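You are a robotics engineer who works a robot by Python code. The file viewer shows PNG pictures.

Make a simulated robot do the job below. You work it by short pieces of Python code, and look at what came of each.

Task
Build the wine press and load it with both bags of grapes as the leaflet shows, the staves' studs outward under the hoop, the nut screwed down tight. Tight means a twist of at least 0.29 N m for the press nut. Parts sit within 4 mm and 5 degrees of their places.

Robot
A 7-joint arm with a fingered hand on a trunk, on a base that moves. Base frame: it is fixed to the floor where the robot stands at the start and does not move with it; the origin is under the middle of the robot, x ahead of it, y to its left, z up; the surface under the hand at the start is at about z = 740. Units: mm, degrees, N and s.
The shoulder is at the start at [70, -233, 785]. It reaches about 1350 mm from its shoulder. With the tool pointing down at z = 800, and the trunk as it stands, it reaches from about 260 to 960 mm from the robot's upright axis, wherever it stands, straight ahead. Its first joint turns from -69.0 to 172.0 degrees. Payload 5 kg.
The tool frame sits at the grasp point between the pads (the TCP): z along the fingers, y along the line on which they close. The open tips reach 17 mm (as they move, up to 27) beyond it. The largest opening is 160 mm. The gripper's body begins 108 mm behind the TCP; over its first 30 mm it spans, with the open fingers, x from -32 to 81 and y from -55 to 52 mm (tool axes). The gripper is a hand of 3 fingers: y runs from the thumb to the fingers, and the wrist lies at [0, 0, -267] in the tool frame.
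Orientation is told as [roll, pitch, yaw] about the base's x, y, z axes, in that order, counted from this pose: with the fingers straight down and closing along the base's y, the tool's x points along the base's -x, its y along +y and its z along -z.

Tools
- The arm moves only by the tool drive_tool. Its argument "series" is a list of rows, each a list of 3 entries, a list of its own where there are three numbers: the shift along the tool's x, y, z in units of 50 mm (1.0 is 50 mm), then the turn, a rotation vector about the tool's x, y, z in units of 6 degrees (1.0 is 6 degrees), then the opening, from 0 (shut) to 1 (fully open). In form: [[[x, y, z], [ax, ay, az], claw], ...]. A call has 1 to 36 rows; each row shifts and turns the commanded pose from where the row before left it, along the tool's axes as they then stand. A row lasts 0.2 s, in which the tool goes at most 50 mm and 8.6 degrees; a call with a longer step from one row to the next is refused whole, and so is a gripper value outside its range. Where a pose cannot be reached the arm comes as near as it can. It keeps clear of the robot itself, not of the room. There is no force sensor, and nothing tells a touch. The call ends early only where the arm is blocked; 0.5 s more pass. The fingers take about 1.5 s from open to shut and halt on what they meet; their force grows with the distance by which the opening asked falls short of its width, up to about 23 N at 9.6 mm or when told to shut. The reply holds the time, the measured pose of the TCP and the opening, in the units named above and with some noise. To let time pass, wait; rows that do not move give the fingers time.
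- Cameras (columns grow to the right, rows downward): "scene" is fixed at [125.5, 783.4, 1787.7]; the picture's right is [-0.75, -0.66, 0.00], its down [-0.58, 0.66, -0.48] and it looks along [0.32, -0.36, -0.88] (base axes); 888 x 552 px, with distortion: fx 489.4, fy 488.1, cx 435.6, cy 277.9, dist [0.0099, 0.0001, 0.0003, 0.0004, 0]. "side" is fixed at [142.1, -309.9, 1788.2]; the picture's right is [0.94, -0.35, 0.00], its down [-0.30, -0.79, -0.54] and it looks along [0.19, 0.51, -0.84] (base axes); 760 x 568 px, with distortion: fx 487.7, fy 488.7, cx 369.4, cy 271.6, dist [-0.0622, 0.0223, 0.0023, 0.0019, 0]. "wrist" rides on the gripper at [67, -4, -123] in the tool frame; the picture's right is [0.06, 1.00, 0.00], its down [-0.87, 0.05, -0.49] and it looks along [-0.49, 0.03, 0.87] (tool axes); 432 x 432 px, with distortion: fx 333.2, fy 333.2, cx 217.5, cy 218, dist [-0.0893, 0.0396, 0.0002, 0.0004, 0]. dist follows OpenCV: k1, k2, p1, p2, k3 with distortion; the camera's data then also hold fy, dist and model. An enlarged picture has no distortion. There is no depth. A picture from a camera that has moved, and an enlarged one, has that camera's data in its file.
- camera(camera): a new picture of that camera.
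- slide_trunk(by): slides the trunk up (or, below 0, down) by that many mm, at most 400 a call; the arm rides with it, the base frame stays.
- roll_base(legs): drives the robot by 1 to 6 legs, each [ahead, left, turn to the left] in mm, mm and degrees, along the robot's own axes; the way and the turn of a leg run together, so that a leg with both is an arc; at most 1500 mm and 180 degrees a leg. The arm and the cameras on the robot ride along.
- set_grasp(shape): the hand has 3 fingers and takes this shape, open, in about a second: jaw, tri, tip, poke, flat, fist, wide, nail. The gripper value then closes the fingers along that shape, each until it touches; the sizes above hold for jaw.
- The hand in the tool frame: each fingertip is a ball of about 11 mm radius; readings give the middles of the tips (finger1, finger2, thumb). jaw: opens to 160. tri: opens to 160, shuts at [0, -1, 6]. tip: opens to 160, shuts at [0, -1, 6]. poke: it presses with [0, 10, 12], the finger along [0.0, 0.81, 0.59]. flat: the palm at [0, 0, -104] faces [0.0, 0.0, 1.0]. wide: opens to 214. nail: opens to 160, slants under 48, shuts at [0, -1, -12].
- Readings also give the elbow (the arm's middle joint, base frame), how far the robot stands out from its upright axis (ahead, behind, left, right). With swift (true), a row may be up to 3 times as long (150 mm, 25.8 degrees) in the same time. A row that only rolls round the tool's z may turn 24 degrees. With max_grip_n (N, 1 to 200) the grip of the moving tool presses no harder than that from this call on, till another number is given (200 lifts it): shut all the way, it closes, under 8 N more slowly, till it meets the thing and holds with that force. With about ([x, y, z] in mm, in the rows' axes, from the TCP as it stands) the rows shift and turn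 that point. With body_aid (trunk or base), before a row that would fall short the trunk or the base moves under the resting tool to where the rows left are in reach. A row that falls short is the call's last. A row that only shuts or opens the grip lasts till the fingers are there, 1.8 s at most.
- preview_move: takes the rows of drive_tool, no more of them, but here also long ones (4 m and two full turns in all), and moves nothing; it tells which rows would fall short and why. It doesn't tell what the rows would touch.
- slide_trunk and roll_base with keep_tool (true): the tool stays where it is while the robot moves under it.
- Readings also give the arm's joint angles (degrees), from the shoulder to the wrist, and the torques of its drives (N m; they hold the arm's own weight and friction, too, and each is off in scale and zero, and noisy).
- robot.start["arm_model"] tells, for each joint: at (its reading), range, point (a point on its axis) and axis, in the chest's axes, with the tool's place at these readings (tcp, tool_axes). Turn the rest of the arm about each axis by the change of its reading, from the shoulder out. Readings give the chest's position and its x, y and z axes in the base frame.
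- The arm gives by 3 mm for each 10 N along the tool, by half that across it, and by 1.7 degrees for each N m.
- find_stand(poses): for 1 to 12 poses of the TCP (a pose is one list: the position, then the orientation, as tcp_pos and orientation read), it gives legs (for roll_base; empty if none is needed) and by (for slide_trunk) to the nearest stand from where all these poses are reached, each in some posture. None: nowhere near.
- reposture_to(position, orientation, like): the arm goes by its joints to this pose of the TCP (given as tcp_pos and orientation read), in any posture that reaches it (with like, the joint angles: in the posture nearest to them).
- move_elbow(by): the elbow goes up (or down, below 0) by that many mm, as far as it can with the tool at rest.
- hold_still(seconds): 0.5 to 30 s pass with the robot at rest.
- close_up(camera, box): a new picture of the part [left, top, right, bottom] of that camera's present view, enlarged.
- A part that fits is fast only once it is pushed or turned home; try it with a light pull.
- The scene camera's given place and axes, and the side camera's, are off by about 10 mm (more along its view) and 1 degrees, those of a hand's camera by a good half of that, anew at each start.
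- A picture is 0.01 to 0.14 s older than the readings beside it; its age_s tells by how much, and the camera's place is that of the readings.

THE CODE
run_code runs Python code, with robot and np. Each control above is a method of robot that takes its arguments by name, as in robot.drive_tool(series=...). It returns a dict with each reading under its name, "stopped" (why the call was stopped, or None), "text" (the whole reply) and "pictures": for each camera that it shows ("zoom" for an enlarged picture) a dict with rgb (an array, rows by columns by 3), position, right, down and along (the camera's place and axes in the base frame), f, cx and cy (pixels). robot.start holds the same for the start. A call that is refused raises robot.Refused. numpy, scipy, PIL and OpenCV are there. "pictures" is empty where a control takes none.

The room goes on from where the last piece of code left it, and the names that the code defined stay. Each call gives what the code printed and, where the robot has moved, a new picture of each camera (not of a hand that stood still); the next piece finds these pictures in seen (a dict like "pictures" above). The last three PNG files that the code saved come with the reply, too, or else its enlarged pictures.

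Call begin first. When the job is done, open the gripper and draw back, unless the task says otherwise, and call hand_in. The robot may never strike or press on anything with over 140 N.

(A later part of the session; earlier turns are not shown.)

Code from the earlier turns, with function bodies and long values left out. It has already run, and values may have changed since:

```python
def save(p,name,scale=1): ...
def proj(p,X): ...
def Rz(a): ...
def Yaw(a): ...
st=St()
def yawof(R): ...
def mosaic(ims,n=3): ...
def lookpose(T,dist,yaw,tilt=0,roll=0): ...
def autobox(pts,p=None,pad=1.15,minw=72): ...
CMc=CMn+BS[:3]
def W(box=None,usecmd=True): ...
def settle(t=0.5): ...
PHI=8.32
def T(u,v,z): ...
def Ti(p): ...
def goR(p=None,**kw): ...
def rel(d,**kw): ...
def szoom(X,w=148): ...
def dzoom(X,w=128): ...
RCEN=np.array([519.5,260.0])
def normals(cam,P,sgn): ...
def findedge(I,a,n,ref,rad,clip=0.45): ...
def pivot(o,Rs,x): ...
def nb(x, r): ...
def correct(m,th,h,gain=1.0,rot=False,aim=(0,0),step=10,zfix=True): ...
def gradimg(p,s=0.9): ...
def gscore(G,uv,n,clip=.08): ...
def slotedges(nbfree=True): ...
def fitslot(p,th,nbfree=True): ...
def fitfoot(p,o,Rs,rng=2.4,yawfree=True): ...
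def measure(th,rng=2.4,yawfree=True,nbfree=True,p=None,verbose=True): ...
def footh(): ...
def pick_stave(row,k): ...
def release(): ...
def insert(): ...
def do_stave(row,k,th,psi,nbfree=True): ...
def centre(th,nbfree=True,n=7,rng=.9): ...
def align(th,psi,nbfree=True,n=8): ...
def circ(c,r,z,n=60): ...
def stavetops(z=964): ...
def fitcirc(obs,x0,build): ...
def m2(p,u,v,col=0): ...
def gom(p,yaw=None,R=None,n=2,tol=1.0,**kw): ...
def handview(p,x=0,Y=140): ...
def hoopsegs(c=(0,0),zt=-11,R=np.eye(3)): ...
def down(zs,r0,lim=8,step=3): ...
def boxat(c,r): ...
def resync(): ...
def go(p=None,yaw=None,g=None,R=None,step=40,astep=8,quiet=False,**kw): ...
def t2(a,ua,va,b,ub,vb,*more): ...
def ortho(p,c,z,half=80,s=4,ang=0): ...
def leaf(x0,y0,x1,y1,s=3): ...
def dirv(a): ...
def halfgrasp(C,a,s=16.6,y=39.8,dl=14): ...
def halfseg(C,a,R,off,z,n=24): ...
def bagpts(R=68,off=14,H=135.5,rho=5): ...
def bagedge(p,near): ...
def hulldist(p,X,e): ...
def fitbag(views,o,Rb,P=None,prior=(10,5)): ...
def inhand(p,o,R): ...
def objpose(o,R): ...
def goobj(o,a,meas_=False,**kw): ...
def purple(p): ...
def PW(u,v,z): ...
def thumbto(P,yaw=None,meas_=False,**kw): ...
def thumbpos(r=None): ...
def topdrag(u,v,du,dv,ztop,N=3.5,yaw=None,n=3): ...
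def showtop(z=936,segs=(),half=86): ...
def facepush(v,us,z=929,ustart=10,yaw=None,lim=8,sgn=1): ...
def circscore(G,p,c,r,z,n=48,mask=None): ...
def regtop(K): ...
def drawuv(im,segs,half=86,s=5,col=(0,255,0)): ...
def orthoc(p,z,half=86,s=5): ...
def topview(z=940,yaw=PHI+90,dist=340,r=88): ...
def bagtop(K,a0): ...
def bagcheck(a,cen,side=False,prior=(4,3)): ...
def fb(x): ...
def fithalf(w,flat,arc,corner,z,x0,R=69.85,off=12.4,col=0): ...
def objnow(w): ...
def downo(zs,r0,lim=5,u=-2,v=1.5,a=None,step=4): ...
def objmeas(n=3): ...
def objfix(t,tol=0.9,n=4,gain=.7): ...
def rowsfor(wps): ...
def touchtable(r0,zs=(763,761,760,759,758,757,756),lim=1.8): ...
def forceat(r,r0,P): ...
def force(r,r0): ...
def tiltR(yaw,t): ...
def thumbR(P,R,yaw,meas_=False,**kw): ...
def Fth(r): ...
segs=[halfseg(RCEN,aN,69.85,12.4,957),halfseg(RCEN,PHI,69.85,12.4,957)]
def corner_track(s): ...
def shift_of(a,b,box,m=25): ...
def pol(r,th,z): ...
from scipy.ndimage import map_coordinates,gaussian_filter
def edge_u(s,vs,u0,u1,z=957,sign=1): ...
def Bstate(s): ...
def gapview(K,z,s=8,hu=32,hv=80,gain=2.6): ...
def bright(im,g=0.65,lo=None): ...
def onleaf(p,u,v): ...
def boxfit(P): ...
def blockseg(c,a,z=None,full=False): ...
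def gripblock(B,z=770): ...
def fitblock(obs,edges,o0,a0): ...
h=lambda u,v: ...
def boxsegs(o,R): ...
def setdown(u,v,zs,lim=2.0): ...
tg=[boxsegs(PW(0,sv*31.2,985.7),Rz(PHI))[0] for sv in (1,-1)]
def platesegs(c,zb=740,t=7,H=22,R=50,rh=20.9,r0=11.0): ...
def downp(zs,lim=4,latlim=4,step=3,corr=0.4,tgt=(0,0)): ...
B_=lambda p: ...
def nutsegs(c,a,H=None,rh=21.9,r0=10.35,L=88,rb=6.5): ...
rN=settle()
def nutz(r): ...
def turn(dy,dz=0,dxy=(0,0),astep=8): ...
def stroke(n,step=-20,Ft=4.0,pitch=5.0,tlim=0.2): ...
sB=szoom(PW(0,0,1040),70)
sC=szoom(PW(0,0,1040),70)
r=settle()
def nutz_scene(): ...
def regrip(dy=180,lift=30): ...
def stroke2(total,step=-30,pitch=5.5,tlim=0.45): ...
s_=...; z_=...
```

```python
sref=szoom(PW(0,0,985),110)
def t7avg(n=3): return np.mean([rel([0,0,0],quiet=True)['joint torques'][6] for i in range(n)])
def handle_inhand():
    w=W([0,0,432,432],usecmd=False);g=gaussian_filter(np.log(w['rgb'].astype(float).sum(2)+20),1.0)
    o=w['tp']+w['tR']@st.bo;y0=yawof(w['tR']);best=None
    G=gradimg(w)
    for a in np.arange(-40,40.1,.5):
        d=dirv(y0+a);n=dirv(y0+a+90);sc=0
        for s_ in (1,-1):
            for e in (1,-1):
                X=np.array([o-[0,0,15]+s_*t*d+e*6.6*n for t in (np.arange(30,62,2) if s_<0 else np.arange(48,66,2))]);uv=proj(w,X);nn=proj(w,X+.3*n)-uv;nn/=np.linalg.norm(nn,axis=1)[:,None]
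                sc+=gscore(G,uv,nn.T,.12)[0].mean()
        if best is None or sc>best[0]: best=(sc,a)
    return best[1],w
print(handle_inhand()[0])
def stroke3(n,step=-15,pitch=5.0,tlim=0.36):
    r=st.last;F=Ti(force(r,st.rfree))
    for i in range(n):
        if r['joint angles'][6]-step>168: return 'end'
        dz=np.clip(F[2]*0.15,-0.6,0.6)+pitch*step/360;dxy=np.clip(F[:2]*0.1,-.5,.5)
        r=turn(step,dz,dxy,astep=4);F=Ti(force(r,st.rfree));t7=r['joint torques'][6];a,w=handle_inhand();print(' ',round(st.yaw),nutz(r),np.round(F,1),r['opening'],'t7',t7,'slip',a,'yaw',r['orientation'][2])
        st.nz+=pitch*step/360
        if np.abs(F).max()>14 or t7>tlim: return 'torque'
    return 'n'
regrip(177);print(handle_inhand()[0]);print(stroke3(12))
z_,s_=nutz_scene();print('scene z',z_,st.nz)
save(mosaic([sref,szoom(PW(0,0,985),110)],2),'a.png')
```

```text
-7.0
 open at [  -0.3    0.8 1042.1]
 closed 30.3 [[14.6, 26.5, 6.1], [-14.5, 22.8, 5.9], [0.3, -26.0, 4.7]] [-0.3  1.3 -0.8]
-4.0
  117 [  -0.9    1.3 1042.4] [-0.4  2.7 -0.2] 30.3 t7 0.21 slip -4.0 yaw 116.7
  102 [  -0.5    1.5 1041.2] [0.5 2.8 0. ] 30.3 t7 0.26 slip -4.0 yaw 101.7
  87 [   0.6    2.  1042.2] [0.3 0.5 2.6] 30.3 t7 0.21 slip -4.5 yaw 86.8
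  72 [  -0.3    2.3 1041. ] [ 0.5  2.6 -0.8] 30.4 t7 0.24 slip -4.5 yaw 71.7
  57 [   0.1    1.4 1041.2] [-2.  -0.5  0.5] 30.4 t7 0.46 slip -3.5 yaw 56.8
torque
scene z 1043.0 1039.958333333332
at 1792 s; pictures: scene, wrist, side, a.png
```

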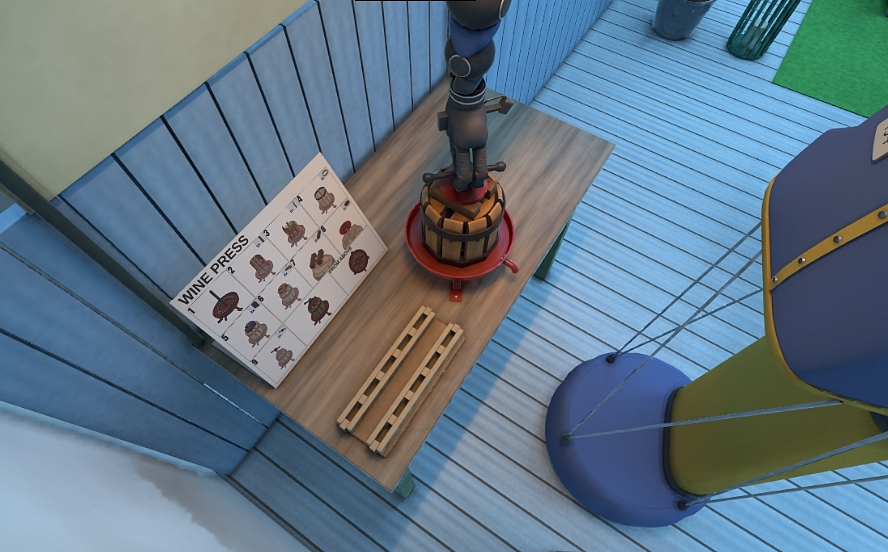

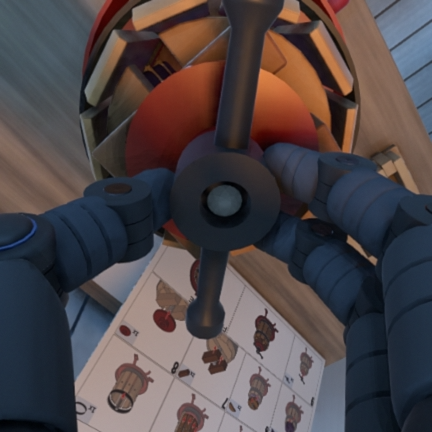

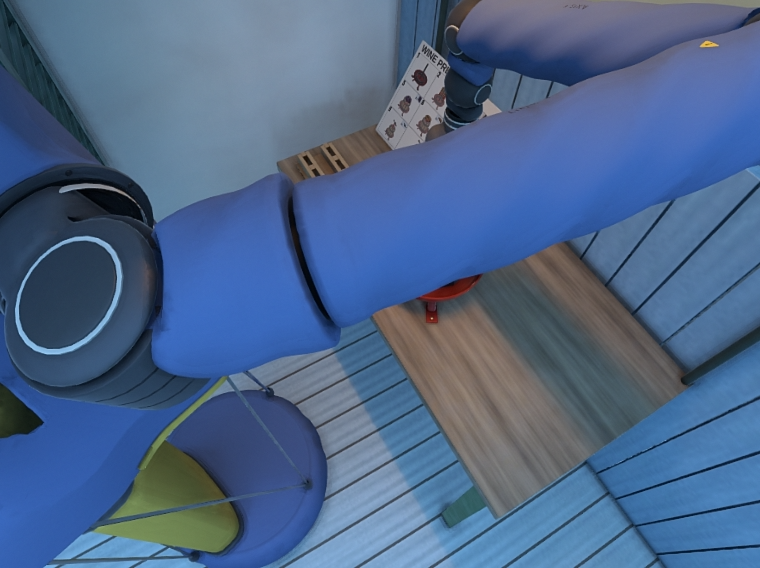

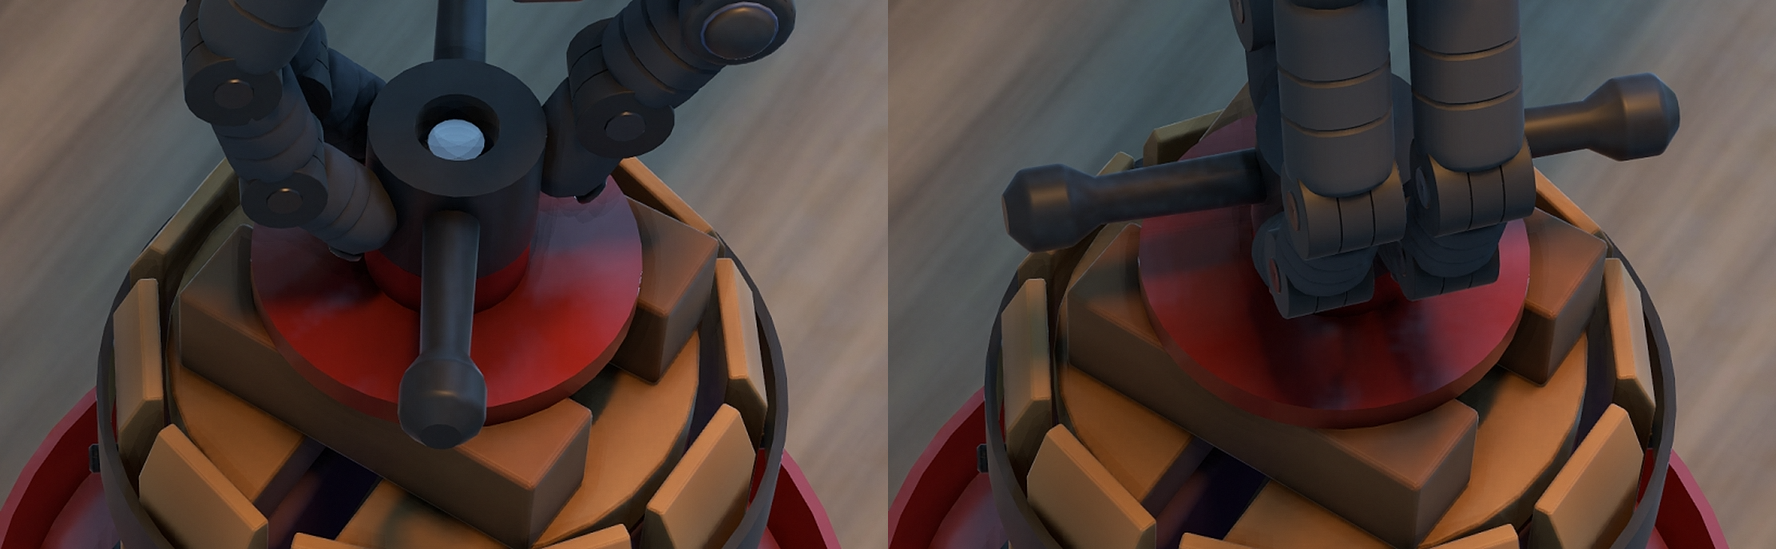

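```python
print([rel([0,0,0],quiet=True)['joint torques'][6] for i in range(4)])
for i in range(8):
    r=turn(-3,-0.04,astep=3);t=[r['joint torques'][6]]+[settle()['joint torques'][6] for k in range(2)];a,w=handle_inhand()
    print(round(st.yaw),nutz(r),np.round(Ti(force(r,st.rfree)),1),'t7',t,'slip',a,'yaw',r['orientation'][2],'handle',round(r['orientation'][2]+a,1))
    if np.mean(t)>0.66 or a>3: break
save(mosaic([sref,szoom(PW(0,0,985),110)],2),'a.png')
```

```text
[0.42, 0.46, 0.42, 0.42]
54 [   0.1    1.4 1041.2] [ 0.6  1.5 -1.1] t7 [0.44, 0.5, 0.45] slip -3.5 yaw 54.3 handle 50.8
51 [   0.2    1.6 1041.2] [ 0.2 -3.5 -0.2] t7 [0.55, 0.51, 0.52] slip -3.0 yaw 51.3 handle 48.3
48 [   0.1    1.4 1041.1] [ 0.1  0.6 -0.8] t7 [0.56, 0.57, 0.58] slip -2.5 yaw 48.5 handle 46.0
45 [   1.     1.8 1040.4] [ 1.7  1.3 -0.6] t7 [0.64, 0.62, 0.63] slip -2.5 yaw 45.6 handle 43.1
42 [   0.9    2.  1040.4] [ 3.5 -1.3 -0.6] t7 [0.63, 0.71, 0.75] slip -2.5 yaw 42.6 handle 40.1
at 1803 s; pictures: scene, wrist, side, a.png
```

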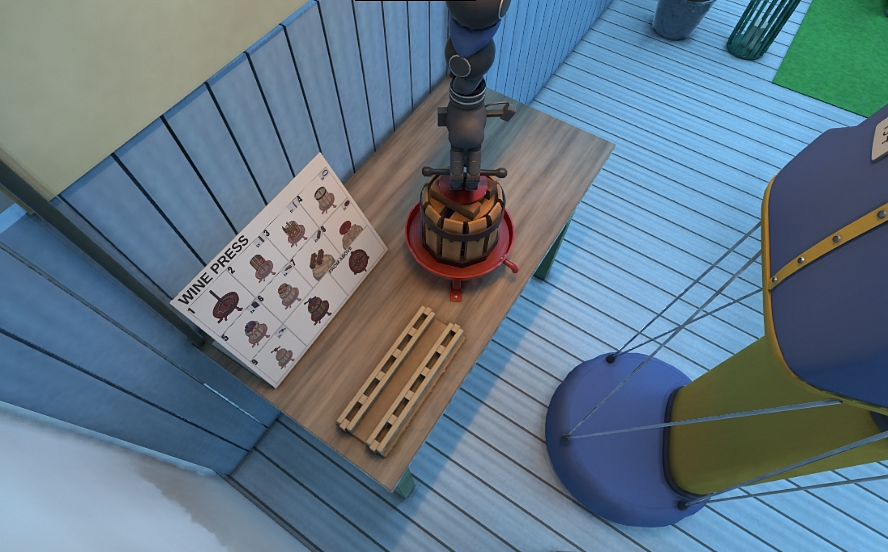

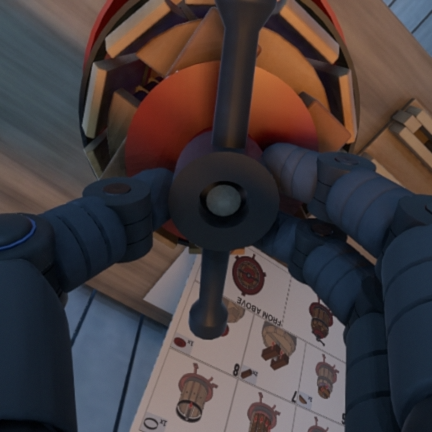

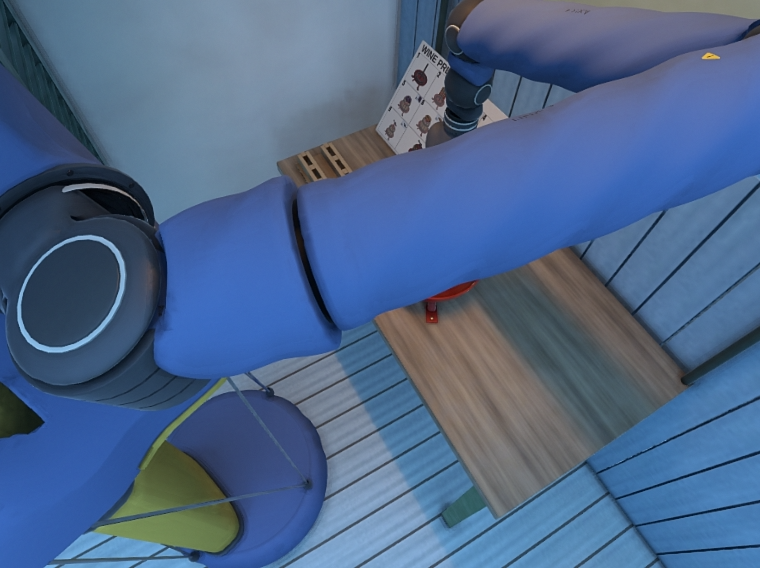

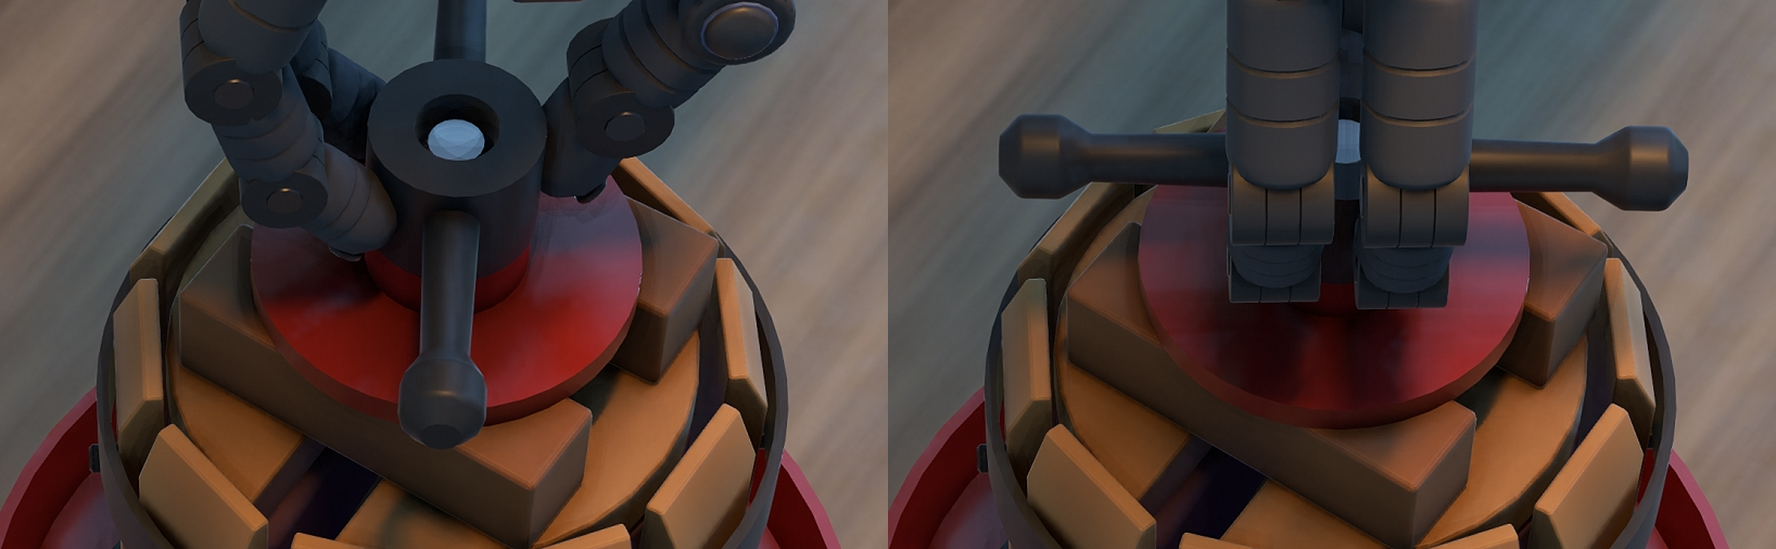

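```python
sT=szoom(PW(0,0,985),110)
knob=(730,115,812,215)
r=turn(1.2,0,astep=3);print('unwound',r['joint torques'][6],r['orientation'])
goR(g=0.42,quiet=True);r=settle(3);t0=np.mean([settle()['joint torques'][6] for k in range(4)]);print('open t7',t0,r['orientation'])
s1=szoom(PW(0,0,985),110);print('knob shift after release',shift_of(sT,s1,knob,m=15))
for g in [0.3,0.22,0.05]: goR(g=g,quiet=True)
settle()
for i in range(8):
    r=turn(-0.5,0,astep=3);t=np.mean([r['joint torques'][6]]+[settle()['joint torques'][6] for k in range(2)]);s2=szoom(PW(0,0,985),110)
    print(round(st.yaw,1),r['orientation'][2],'net twist',round(t-t0,2),'knob shift',shift_of(s1,s2,knob,m=15))
    if t-t0>0.35: break
r=turn(1.0,0,astep=3);goR(g=0.45,quiet=True);rel([0,0,45],step=10,quiet=True);rel([0,0,50],step=25,quiet=True);settle()
s3=szoom(PW(0,0,985),110);print('final',shift_of(sT,s3,knob,m=15));save(s3,'a.png')
```

```text
unwound 0.61 [0.1, 0.5, 43.2]
open t7 0.21500000000000002 [0.2, 0.7, 42.7]
knob shift after release (np.int64(0), np.int64(-1), 1.0)
42.5 42.8 net twist 0.06 knob shift (np.int64(0), np.int64(0), 1.0)
42.0 42.2 net twist 0.17 knob shift (np.int64(0), np.int64(0), 1.0)
41.5 42.0 net twist 0.19 knob shift (np.int64(0), np.int64(0), 1.0)
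41.0 41.5 net twist 0.3 knob shift (np.int64(0), np.int64(1), 1.0)
40.5 41.0 net twist 0.34 knob shift (np.int64(0), np.int64(1), 0.99)
40.0 40.5 net twist 0.36 knob shift (np.int64(0), np.int64(2), 1.0)
final (np.int64(0), np.int64(1), 1.0)
at 1830 s; pictures: scene, wrist, side, a.png
```

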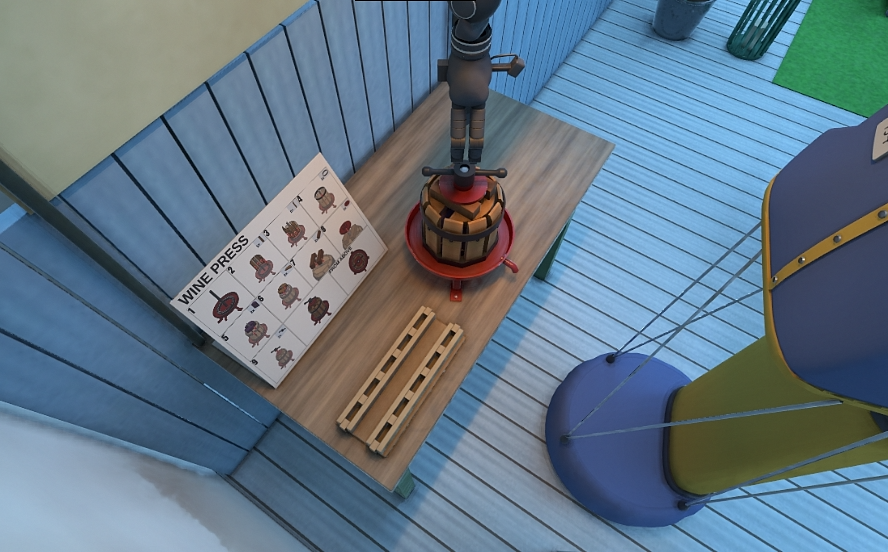

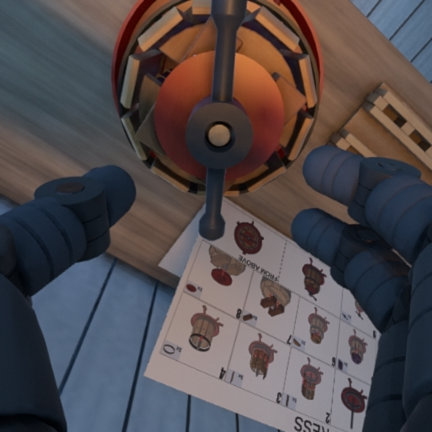

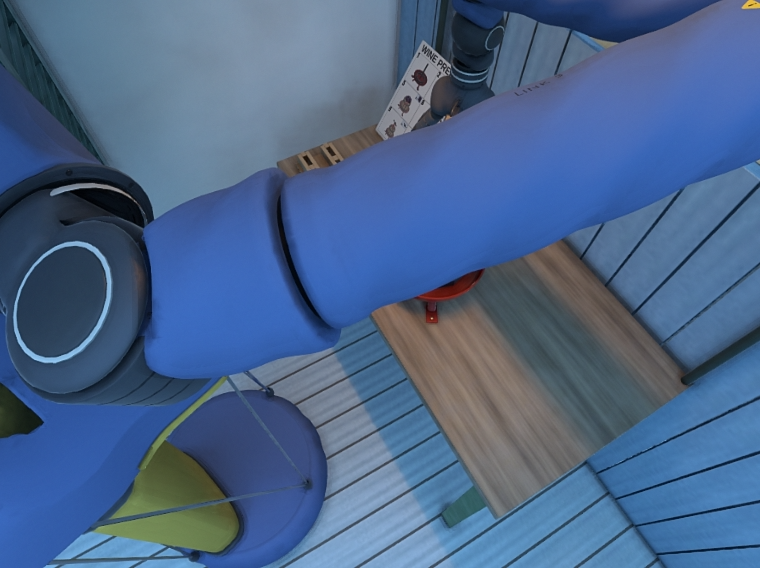

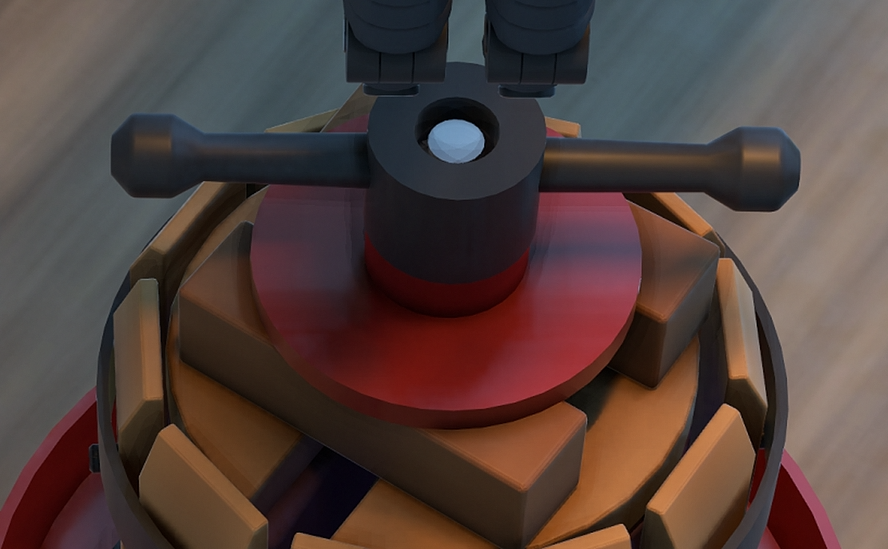

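```python
goR(g=1,quiet=True)
K=topview(985)
im=orthoc(K,985.7);drawuv(im,tg);im3=orthoc(K,957);drawuv(im3,segs)
save(mosaic([bright(im,0.8),bright(im3,0.8)],2),'a.png')
outs=[]
for du in (-45,45):
    p_,R_=lookpose([*RCEN,985],340,PHI+90,29.5,1.7);c=p_+R_@CMc;p_[:2]-=c[:2]-PW(du,0,0)[:2];p_[2]=max(p_[2],1120);go(p_-st.off,PHI+90,R=R_,quiet=True);settle()
    outs.append(W(autobox(circ(RCEN,75,950),pad=1.04),usecmd=False))
save(mosaic([gapview(k_,930,s=7) for k_ in [K]+outs],3),'b.png')
```

```text
reg [1.52 0.5  0.  ]
at 1838 s; pictures: scene, wrist, side, a.png, b.png
```

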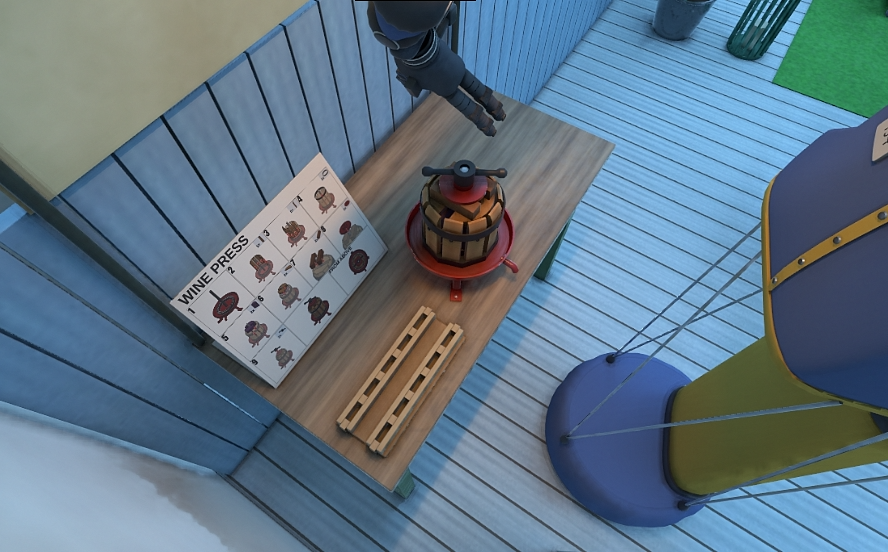

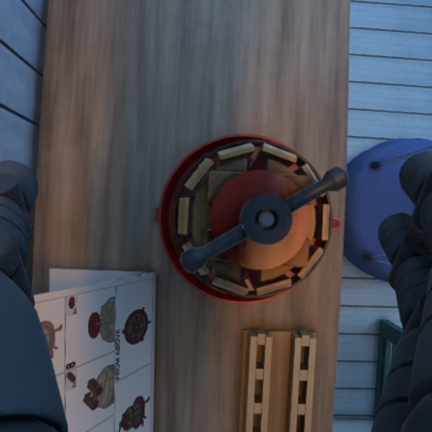

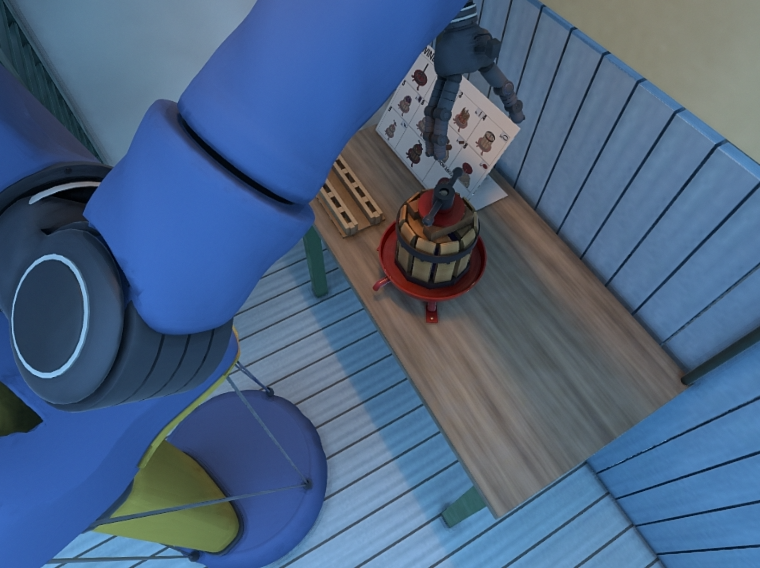

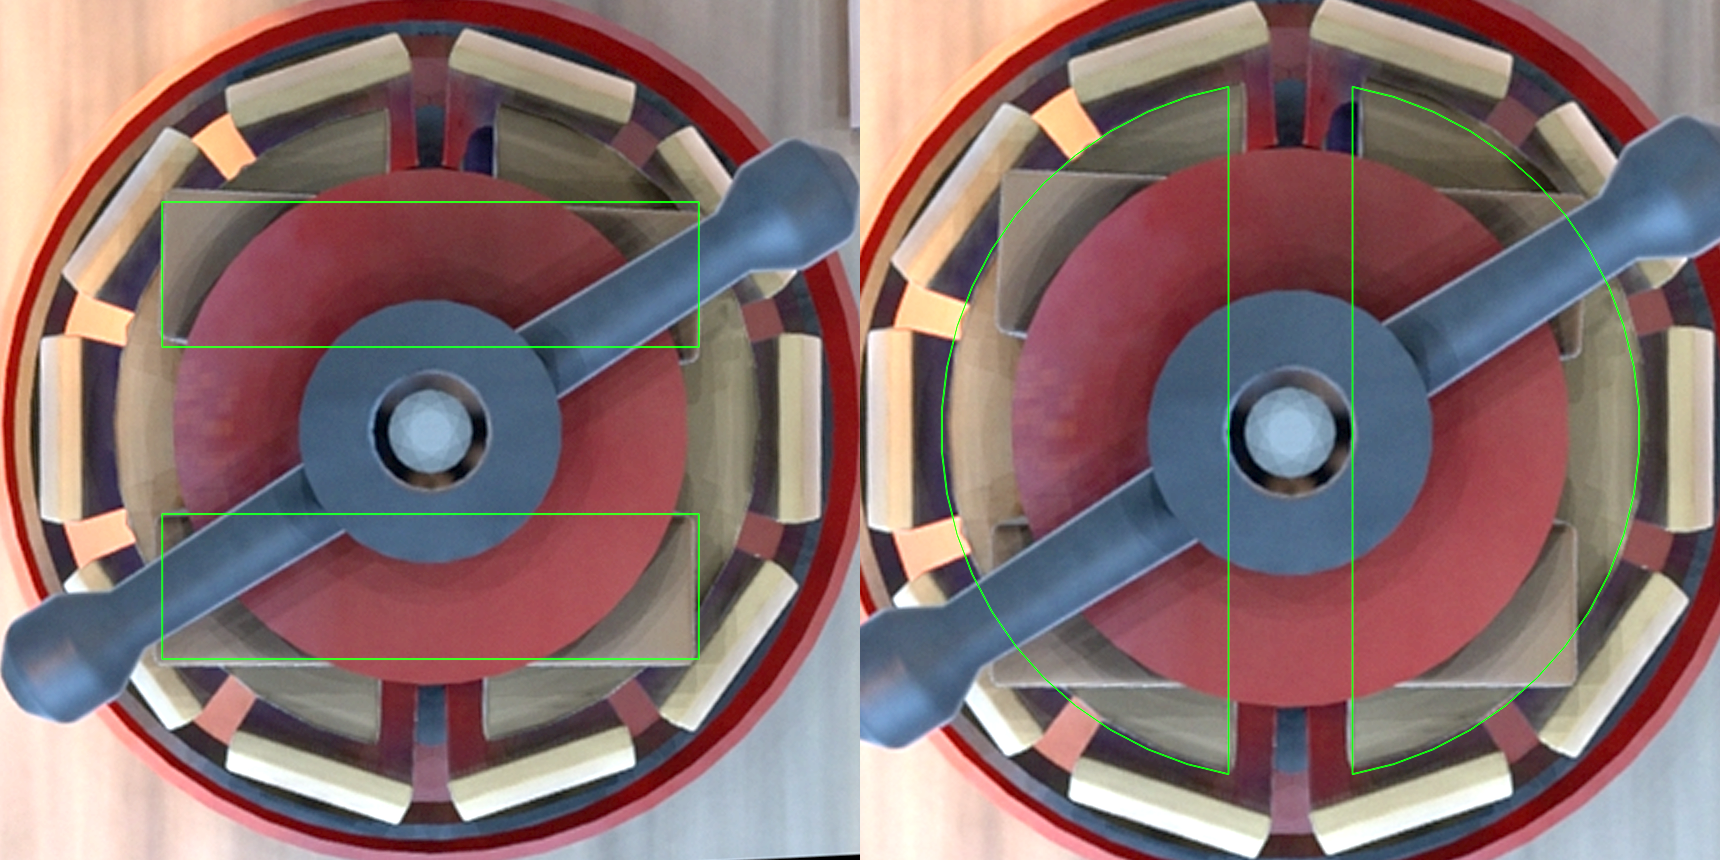

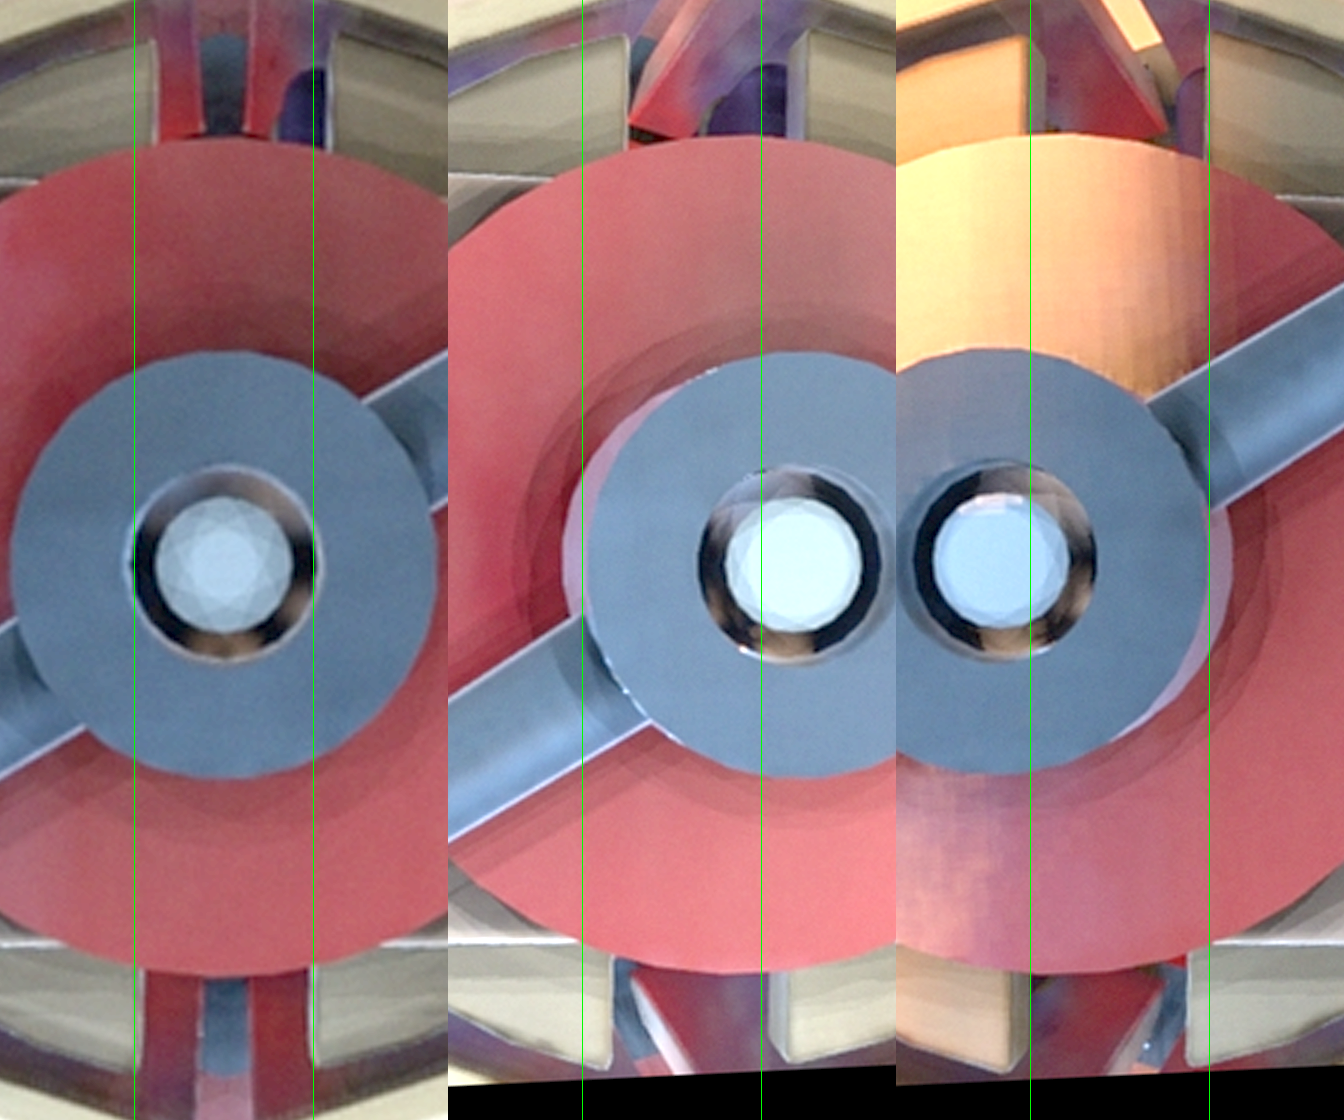

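```python
Rn=Yaw(42);C=PW(0,0.7,1100)
go(C-Rn@st.bo-st.off,42,R=Rn,g=0.42,quiet=True)
rel([0,0,-45],step=12,quiet=True)
for zt in (1047,1040.5):
    P,a=objmeas(2);rel(T(-P[0]*.8,(0.7-P[1])*.8,zt-P[2]),step=3,quiet=True)
r=settle();print('open at',nutz(r));st.rfree=r;t0=np.mean([settle()['joint torques'][6] for k in range(3)])
for g in [0.3,0.22,0.05]: goR(g=g,quiet=True)
settle();sU=szoom(PW(0,0,985),110);a0,_=handle_inhand();print(t0,a0,st.last['fingertips'])
blk=(500,470,560,520)
for i in range(8):
    r=turn(-2.5,-0.03,astep=3);t=np.mean([r['joint torques'][6],settle()['joint torques'][6]]);a,w=handle_inhand();s2=szoom(PW(0,0,985),110);sb=shift_of(sU,s2,blk,m=12)
    print(round(st.yaw,1),'net twist',round(t-t0,2),'handle',round(r['orientation'][2]+a,1),'slip',a,'block shift',sb,np.round(Ti(force(r,st.rfree)),1))
    if t-t0>0.62 or np.hypot(*sb[:2])>4.5 or a-a0>6: break
r=turn(1.5,0,astep=3);goR(g=0.45,quiet=True);rel([0,0,45],step=10,quiet=True);rel([0,0,50],step=25,quiet=True);settle()
s3=szoom(PW(0,0,985),110);print('final block',shift_of(sU,s3,blk,m=12));save(s3,'a.png')
```

```text
open at [  -0.    -0.6 1038.3]
0.18000000000000002 -0.5 [[14.6, 27.4, 6.1], [-15.8, 26.4, 6.0], [0.6, -25.7, 3.6]]
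39.5 net twist 0.38 handle 40.0 slip 0.0 block shift (np.int64(0), np.int64(0), 1.0) [-1.   3.2 -3.2]
37.0 net twist 0.54 handle 39.4 slip 1.5 block shift (np.int64(-1), np.int64(0), 0.99) [-0.7  2.6 -2.6]
34.5 net twist 0.57 handle 37.2 slip 2.0 block shift (np.int64(-1), np.int64(0), 0.99) [-2.1  2.9 -2.1]
32.0 net twist 0.54 handle 38.1 slip 5.5 block shift (np.int64(-2), np.int64(1), 0.99) [-2.3  3.1  1.2]
29.5 net twist 0.38 handle 36.9 slip 7.0 block shift (np.int64(-2), np.int64(1), 0.99) [-4.9  1.4  1.8]
final block (np.int64(-3), np.int64(1), 0.99)
at 1863 s; pictures: scene, wrist, side, a.png
```

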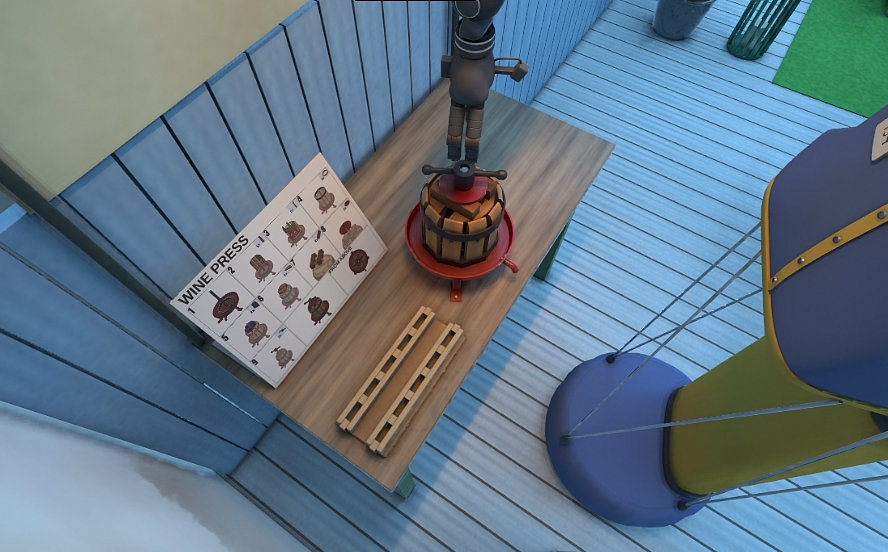

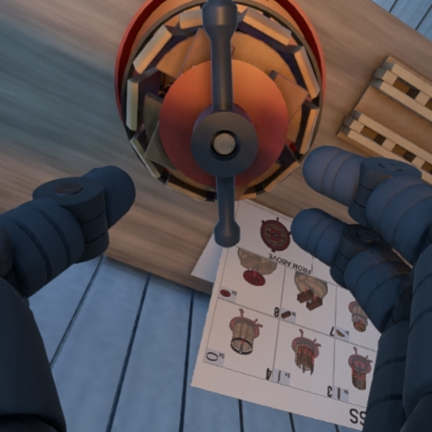

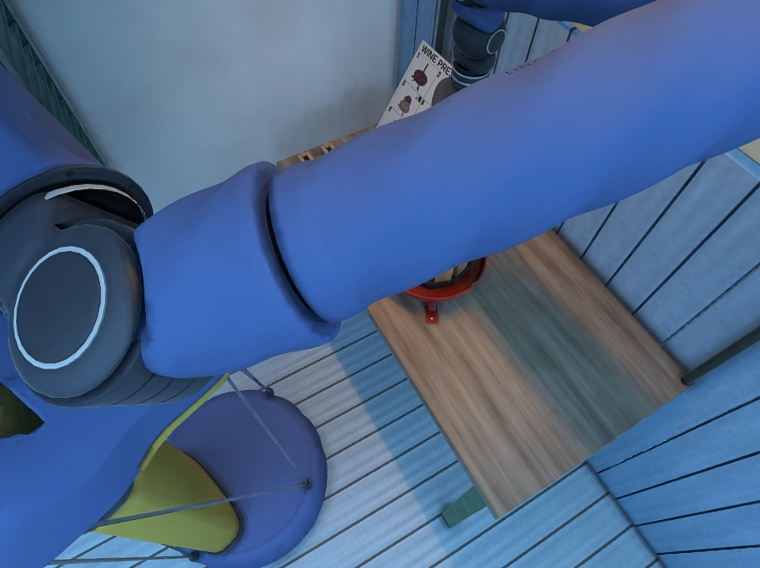

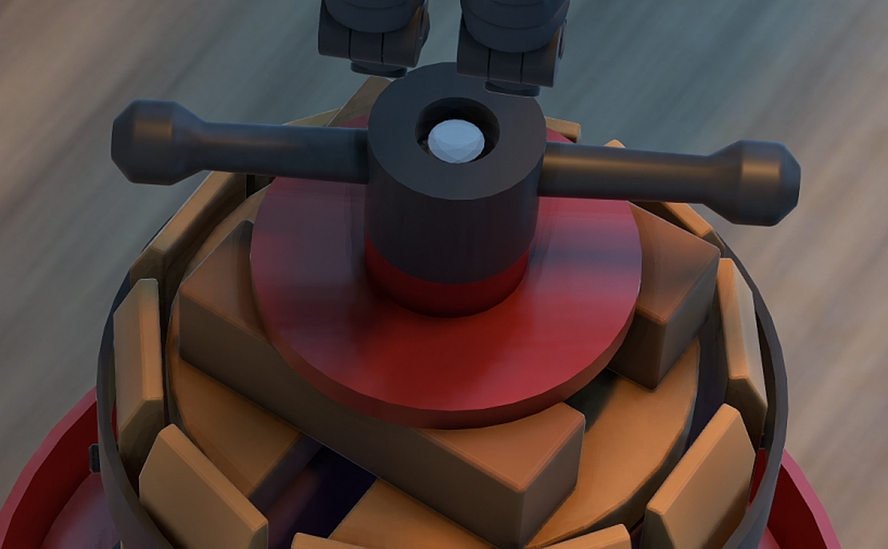

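```python
goR(g=1,quiet=True)
K=topview(985)
im=orthoc(K,985.7);drawuv(im,tg);im3=orthoc(K,957);drawuv(im3,segs)
save(mosaic([bright(im,0.8),bright(im3,0.8)],2),'a.png')
go([520,120,1150],70);go([520,-130,1130],40)
sV=szoom(PW(0,0,985),110);robot.hold_still(seconds=25);sW=szoom(PW(0,0,985),110)
print('creep block',shift_of(sV,sW,blk,m=8),'knob',shift_of(sV,sW,(715,130,812,230),m=8),'vs release',shift_of(s3,sW,blk,m=8),shift_of(s3,sW,(715,130,812,230),m=8))
save(bright(szoom(PW(0,0,910),230)['rgb'],0.75),'b.png',1.3);save(bright(dzoom(PW(0,0,910),190)['rgb'],0.75),'c.png',1.3)
```

```text
reg [ 1.51  0.   -0.25]
go [ 520.  120. 1150.] 70 err [-2.4  1.  -1.5] [-0.46  0.49 -0.2 ] open 158.2 q [ 129   43 -134  127  -62   13   31]
go [ 520. -130. 1130.] 40 err [-3.4 -1.5  4.6] [-0.36  0.74 -0.1 ] open 158.2 q [ 139   77 -138  131  -84    7   35]
creep block (np.int64(0), np.int64(0), 1.0) knob (np.int64(0), np.int64(0), 1.0) vs release (np.int64(0), np.int64(0), 1.0) (np.int64(0), np.int64(0), 0.99)
at 1897 s; pictures: scene, wrist, side, a.png, b.png, c.png
```

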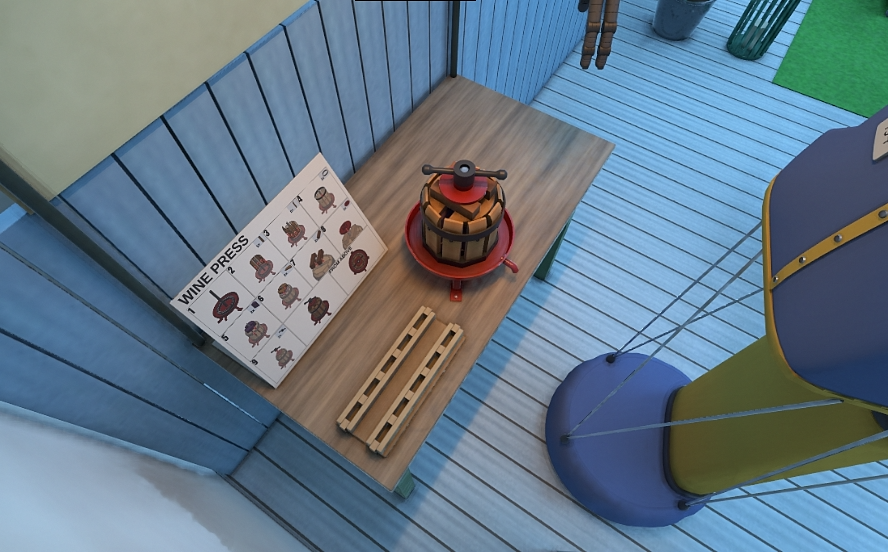

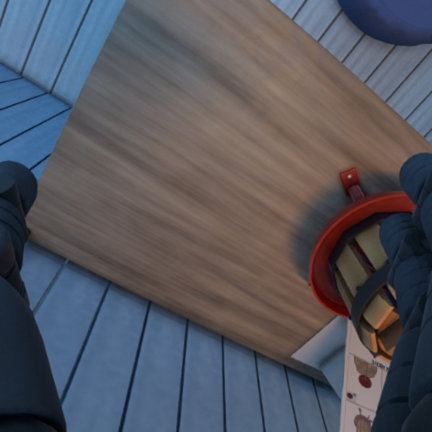

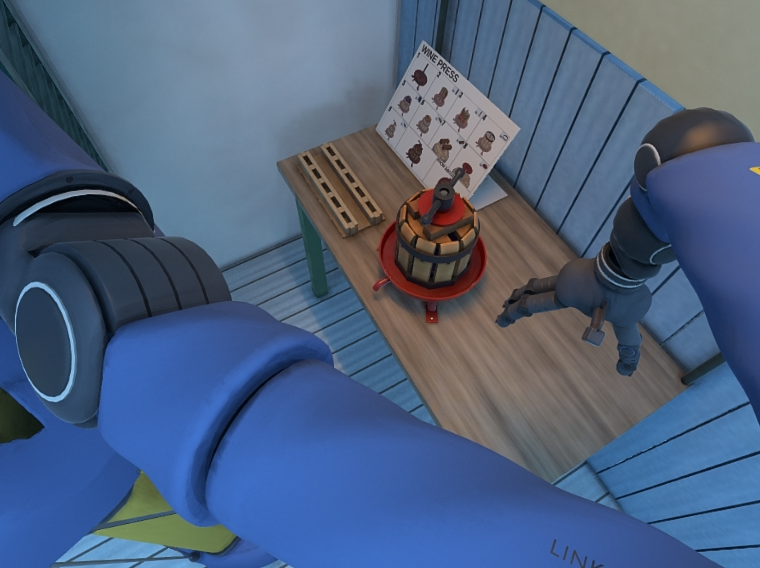

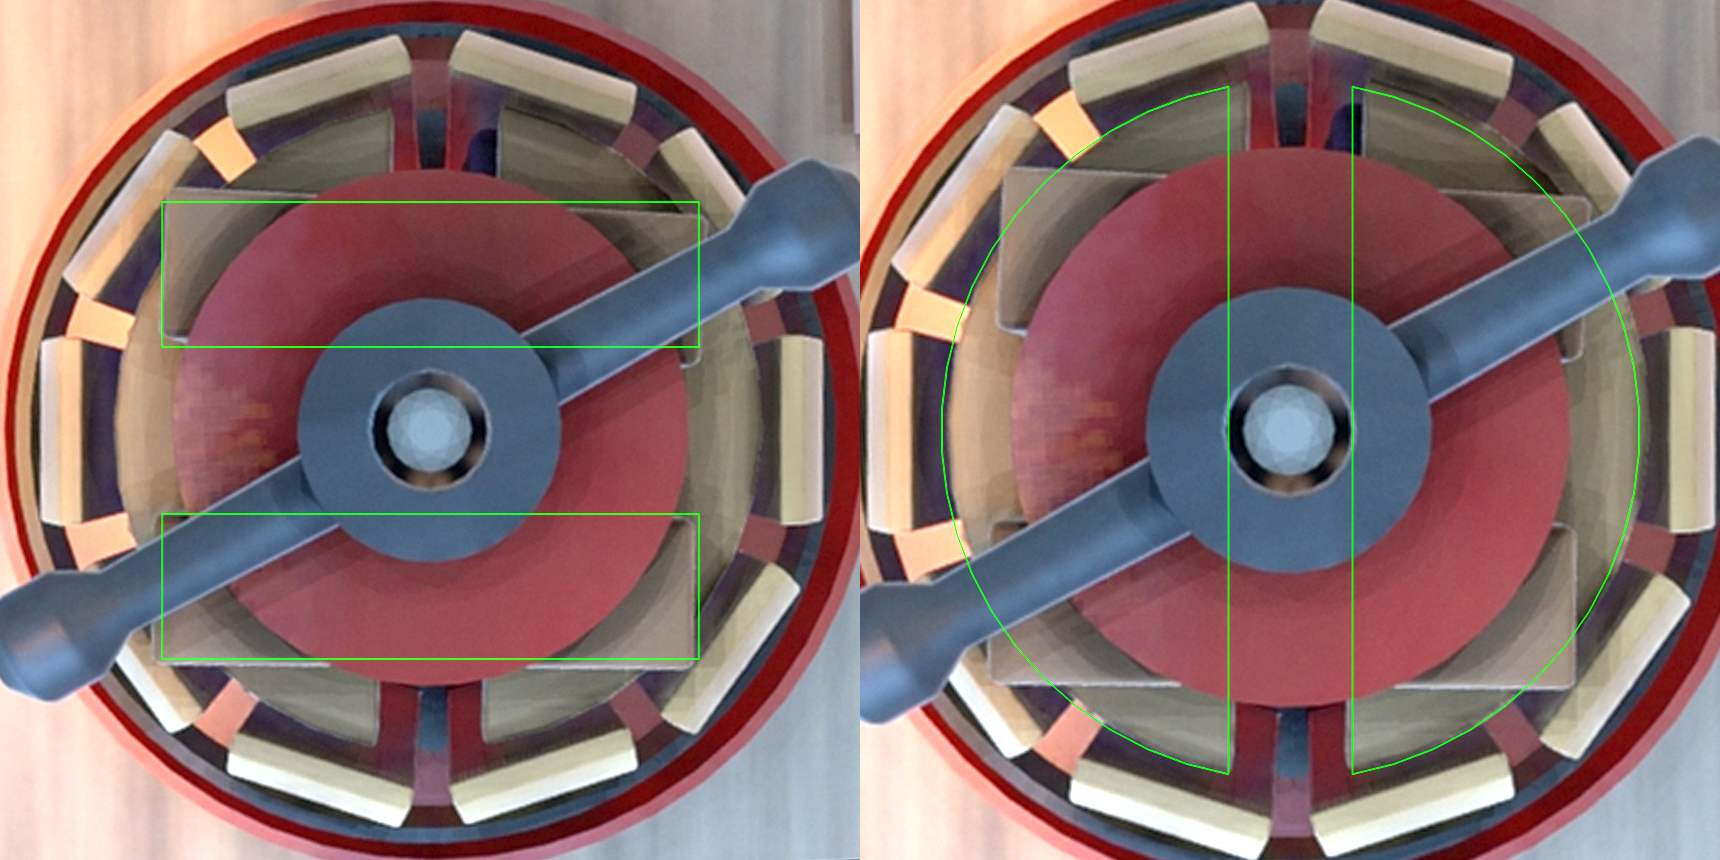

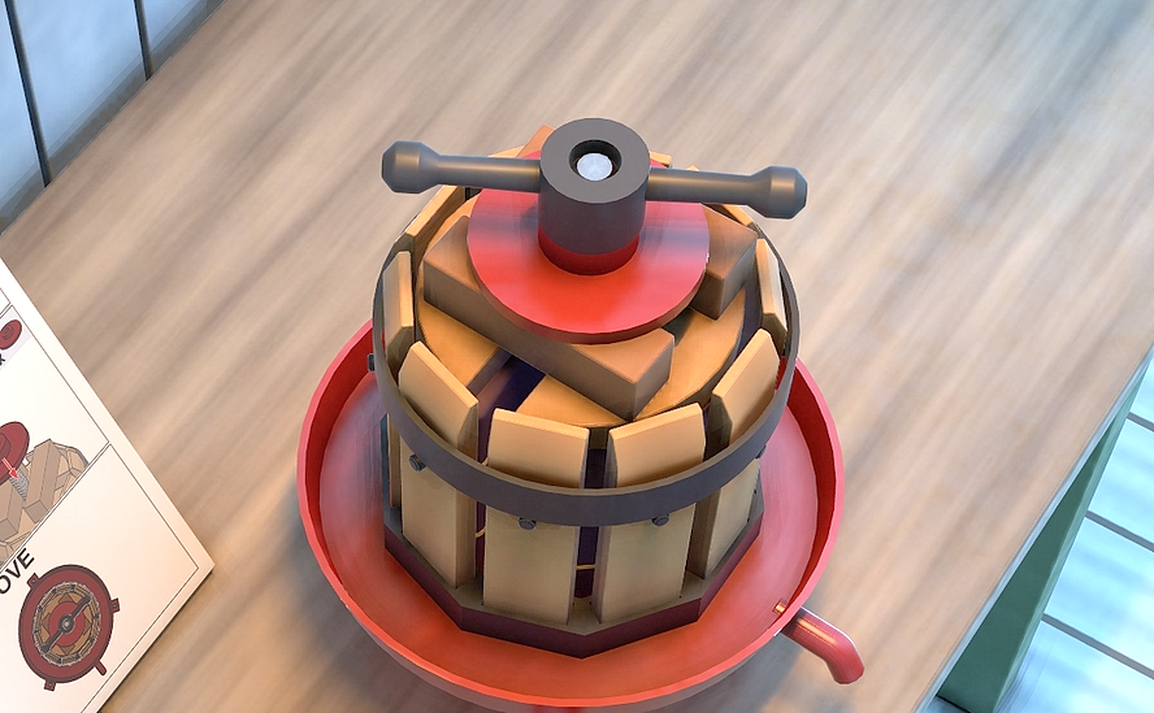

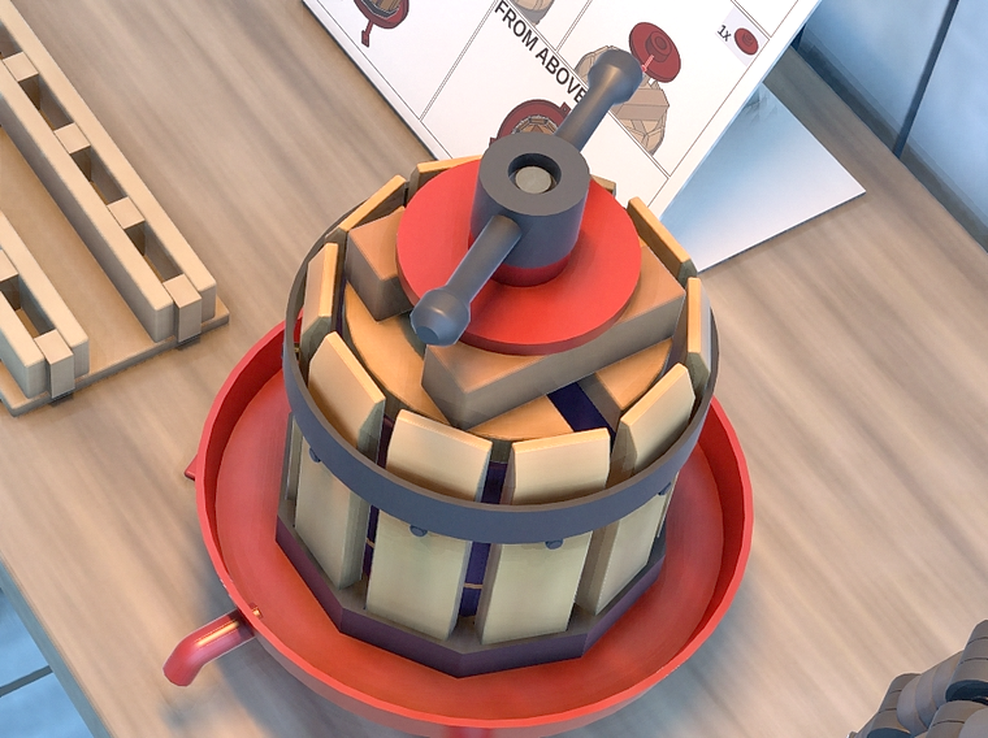

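Request:
hand_in()

```text
Handed in.
```

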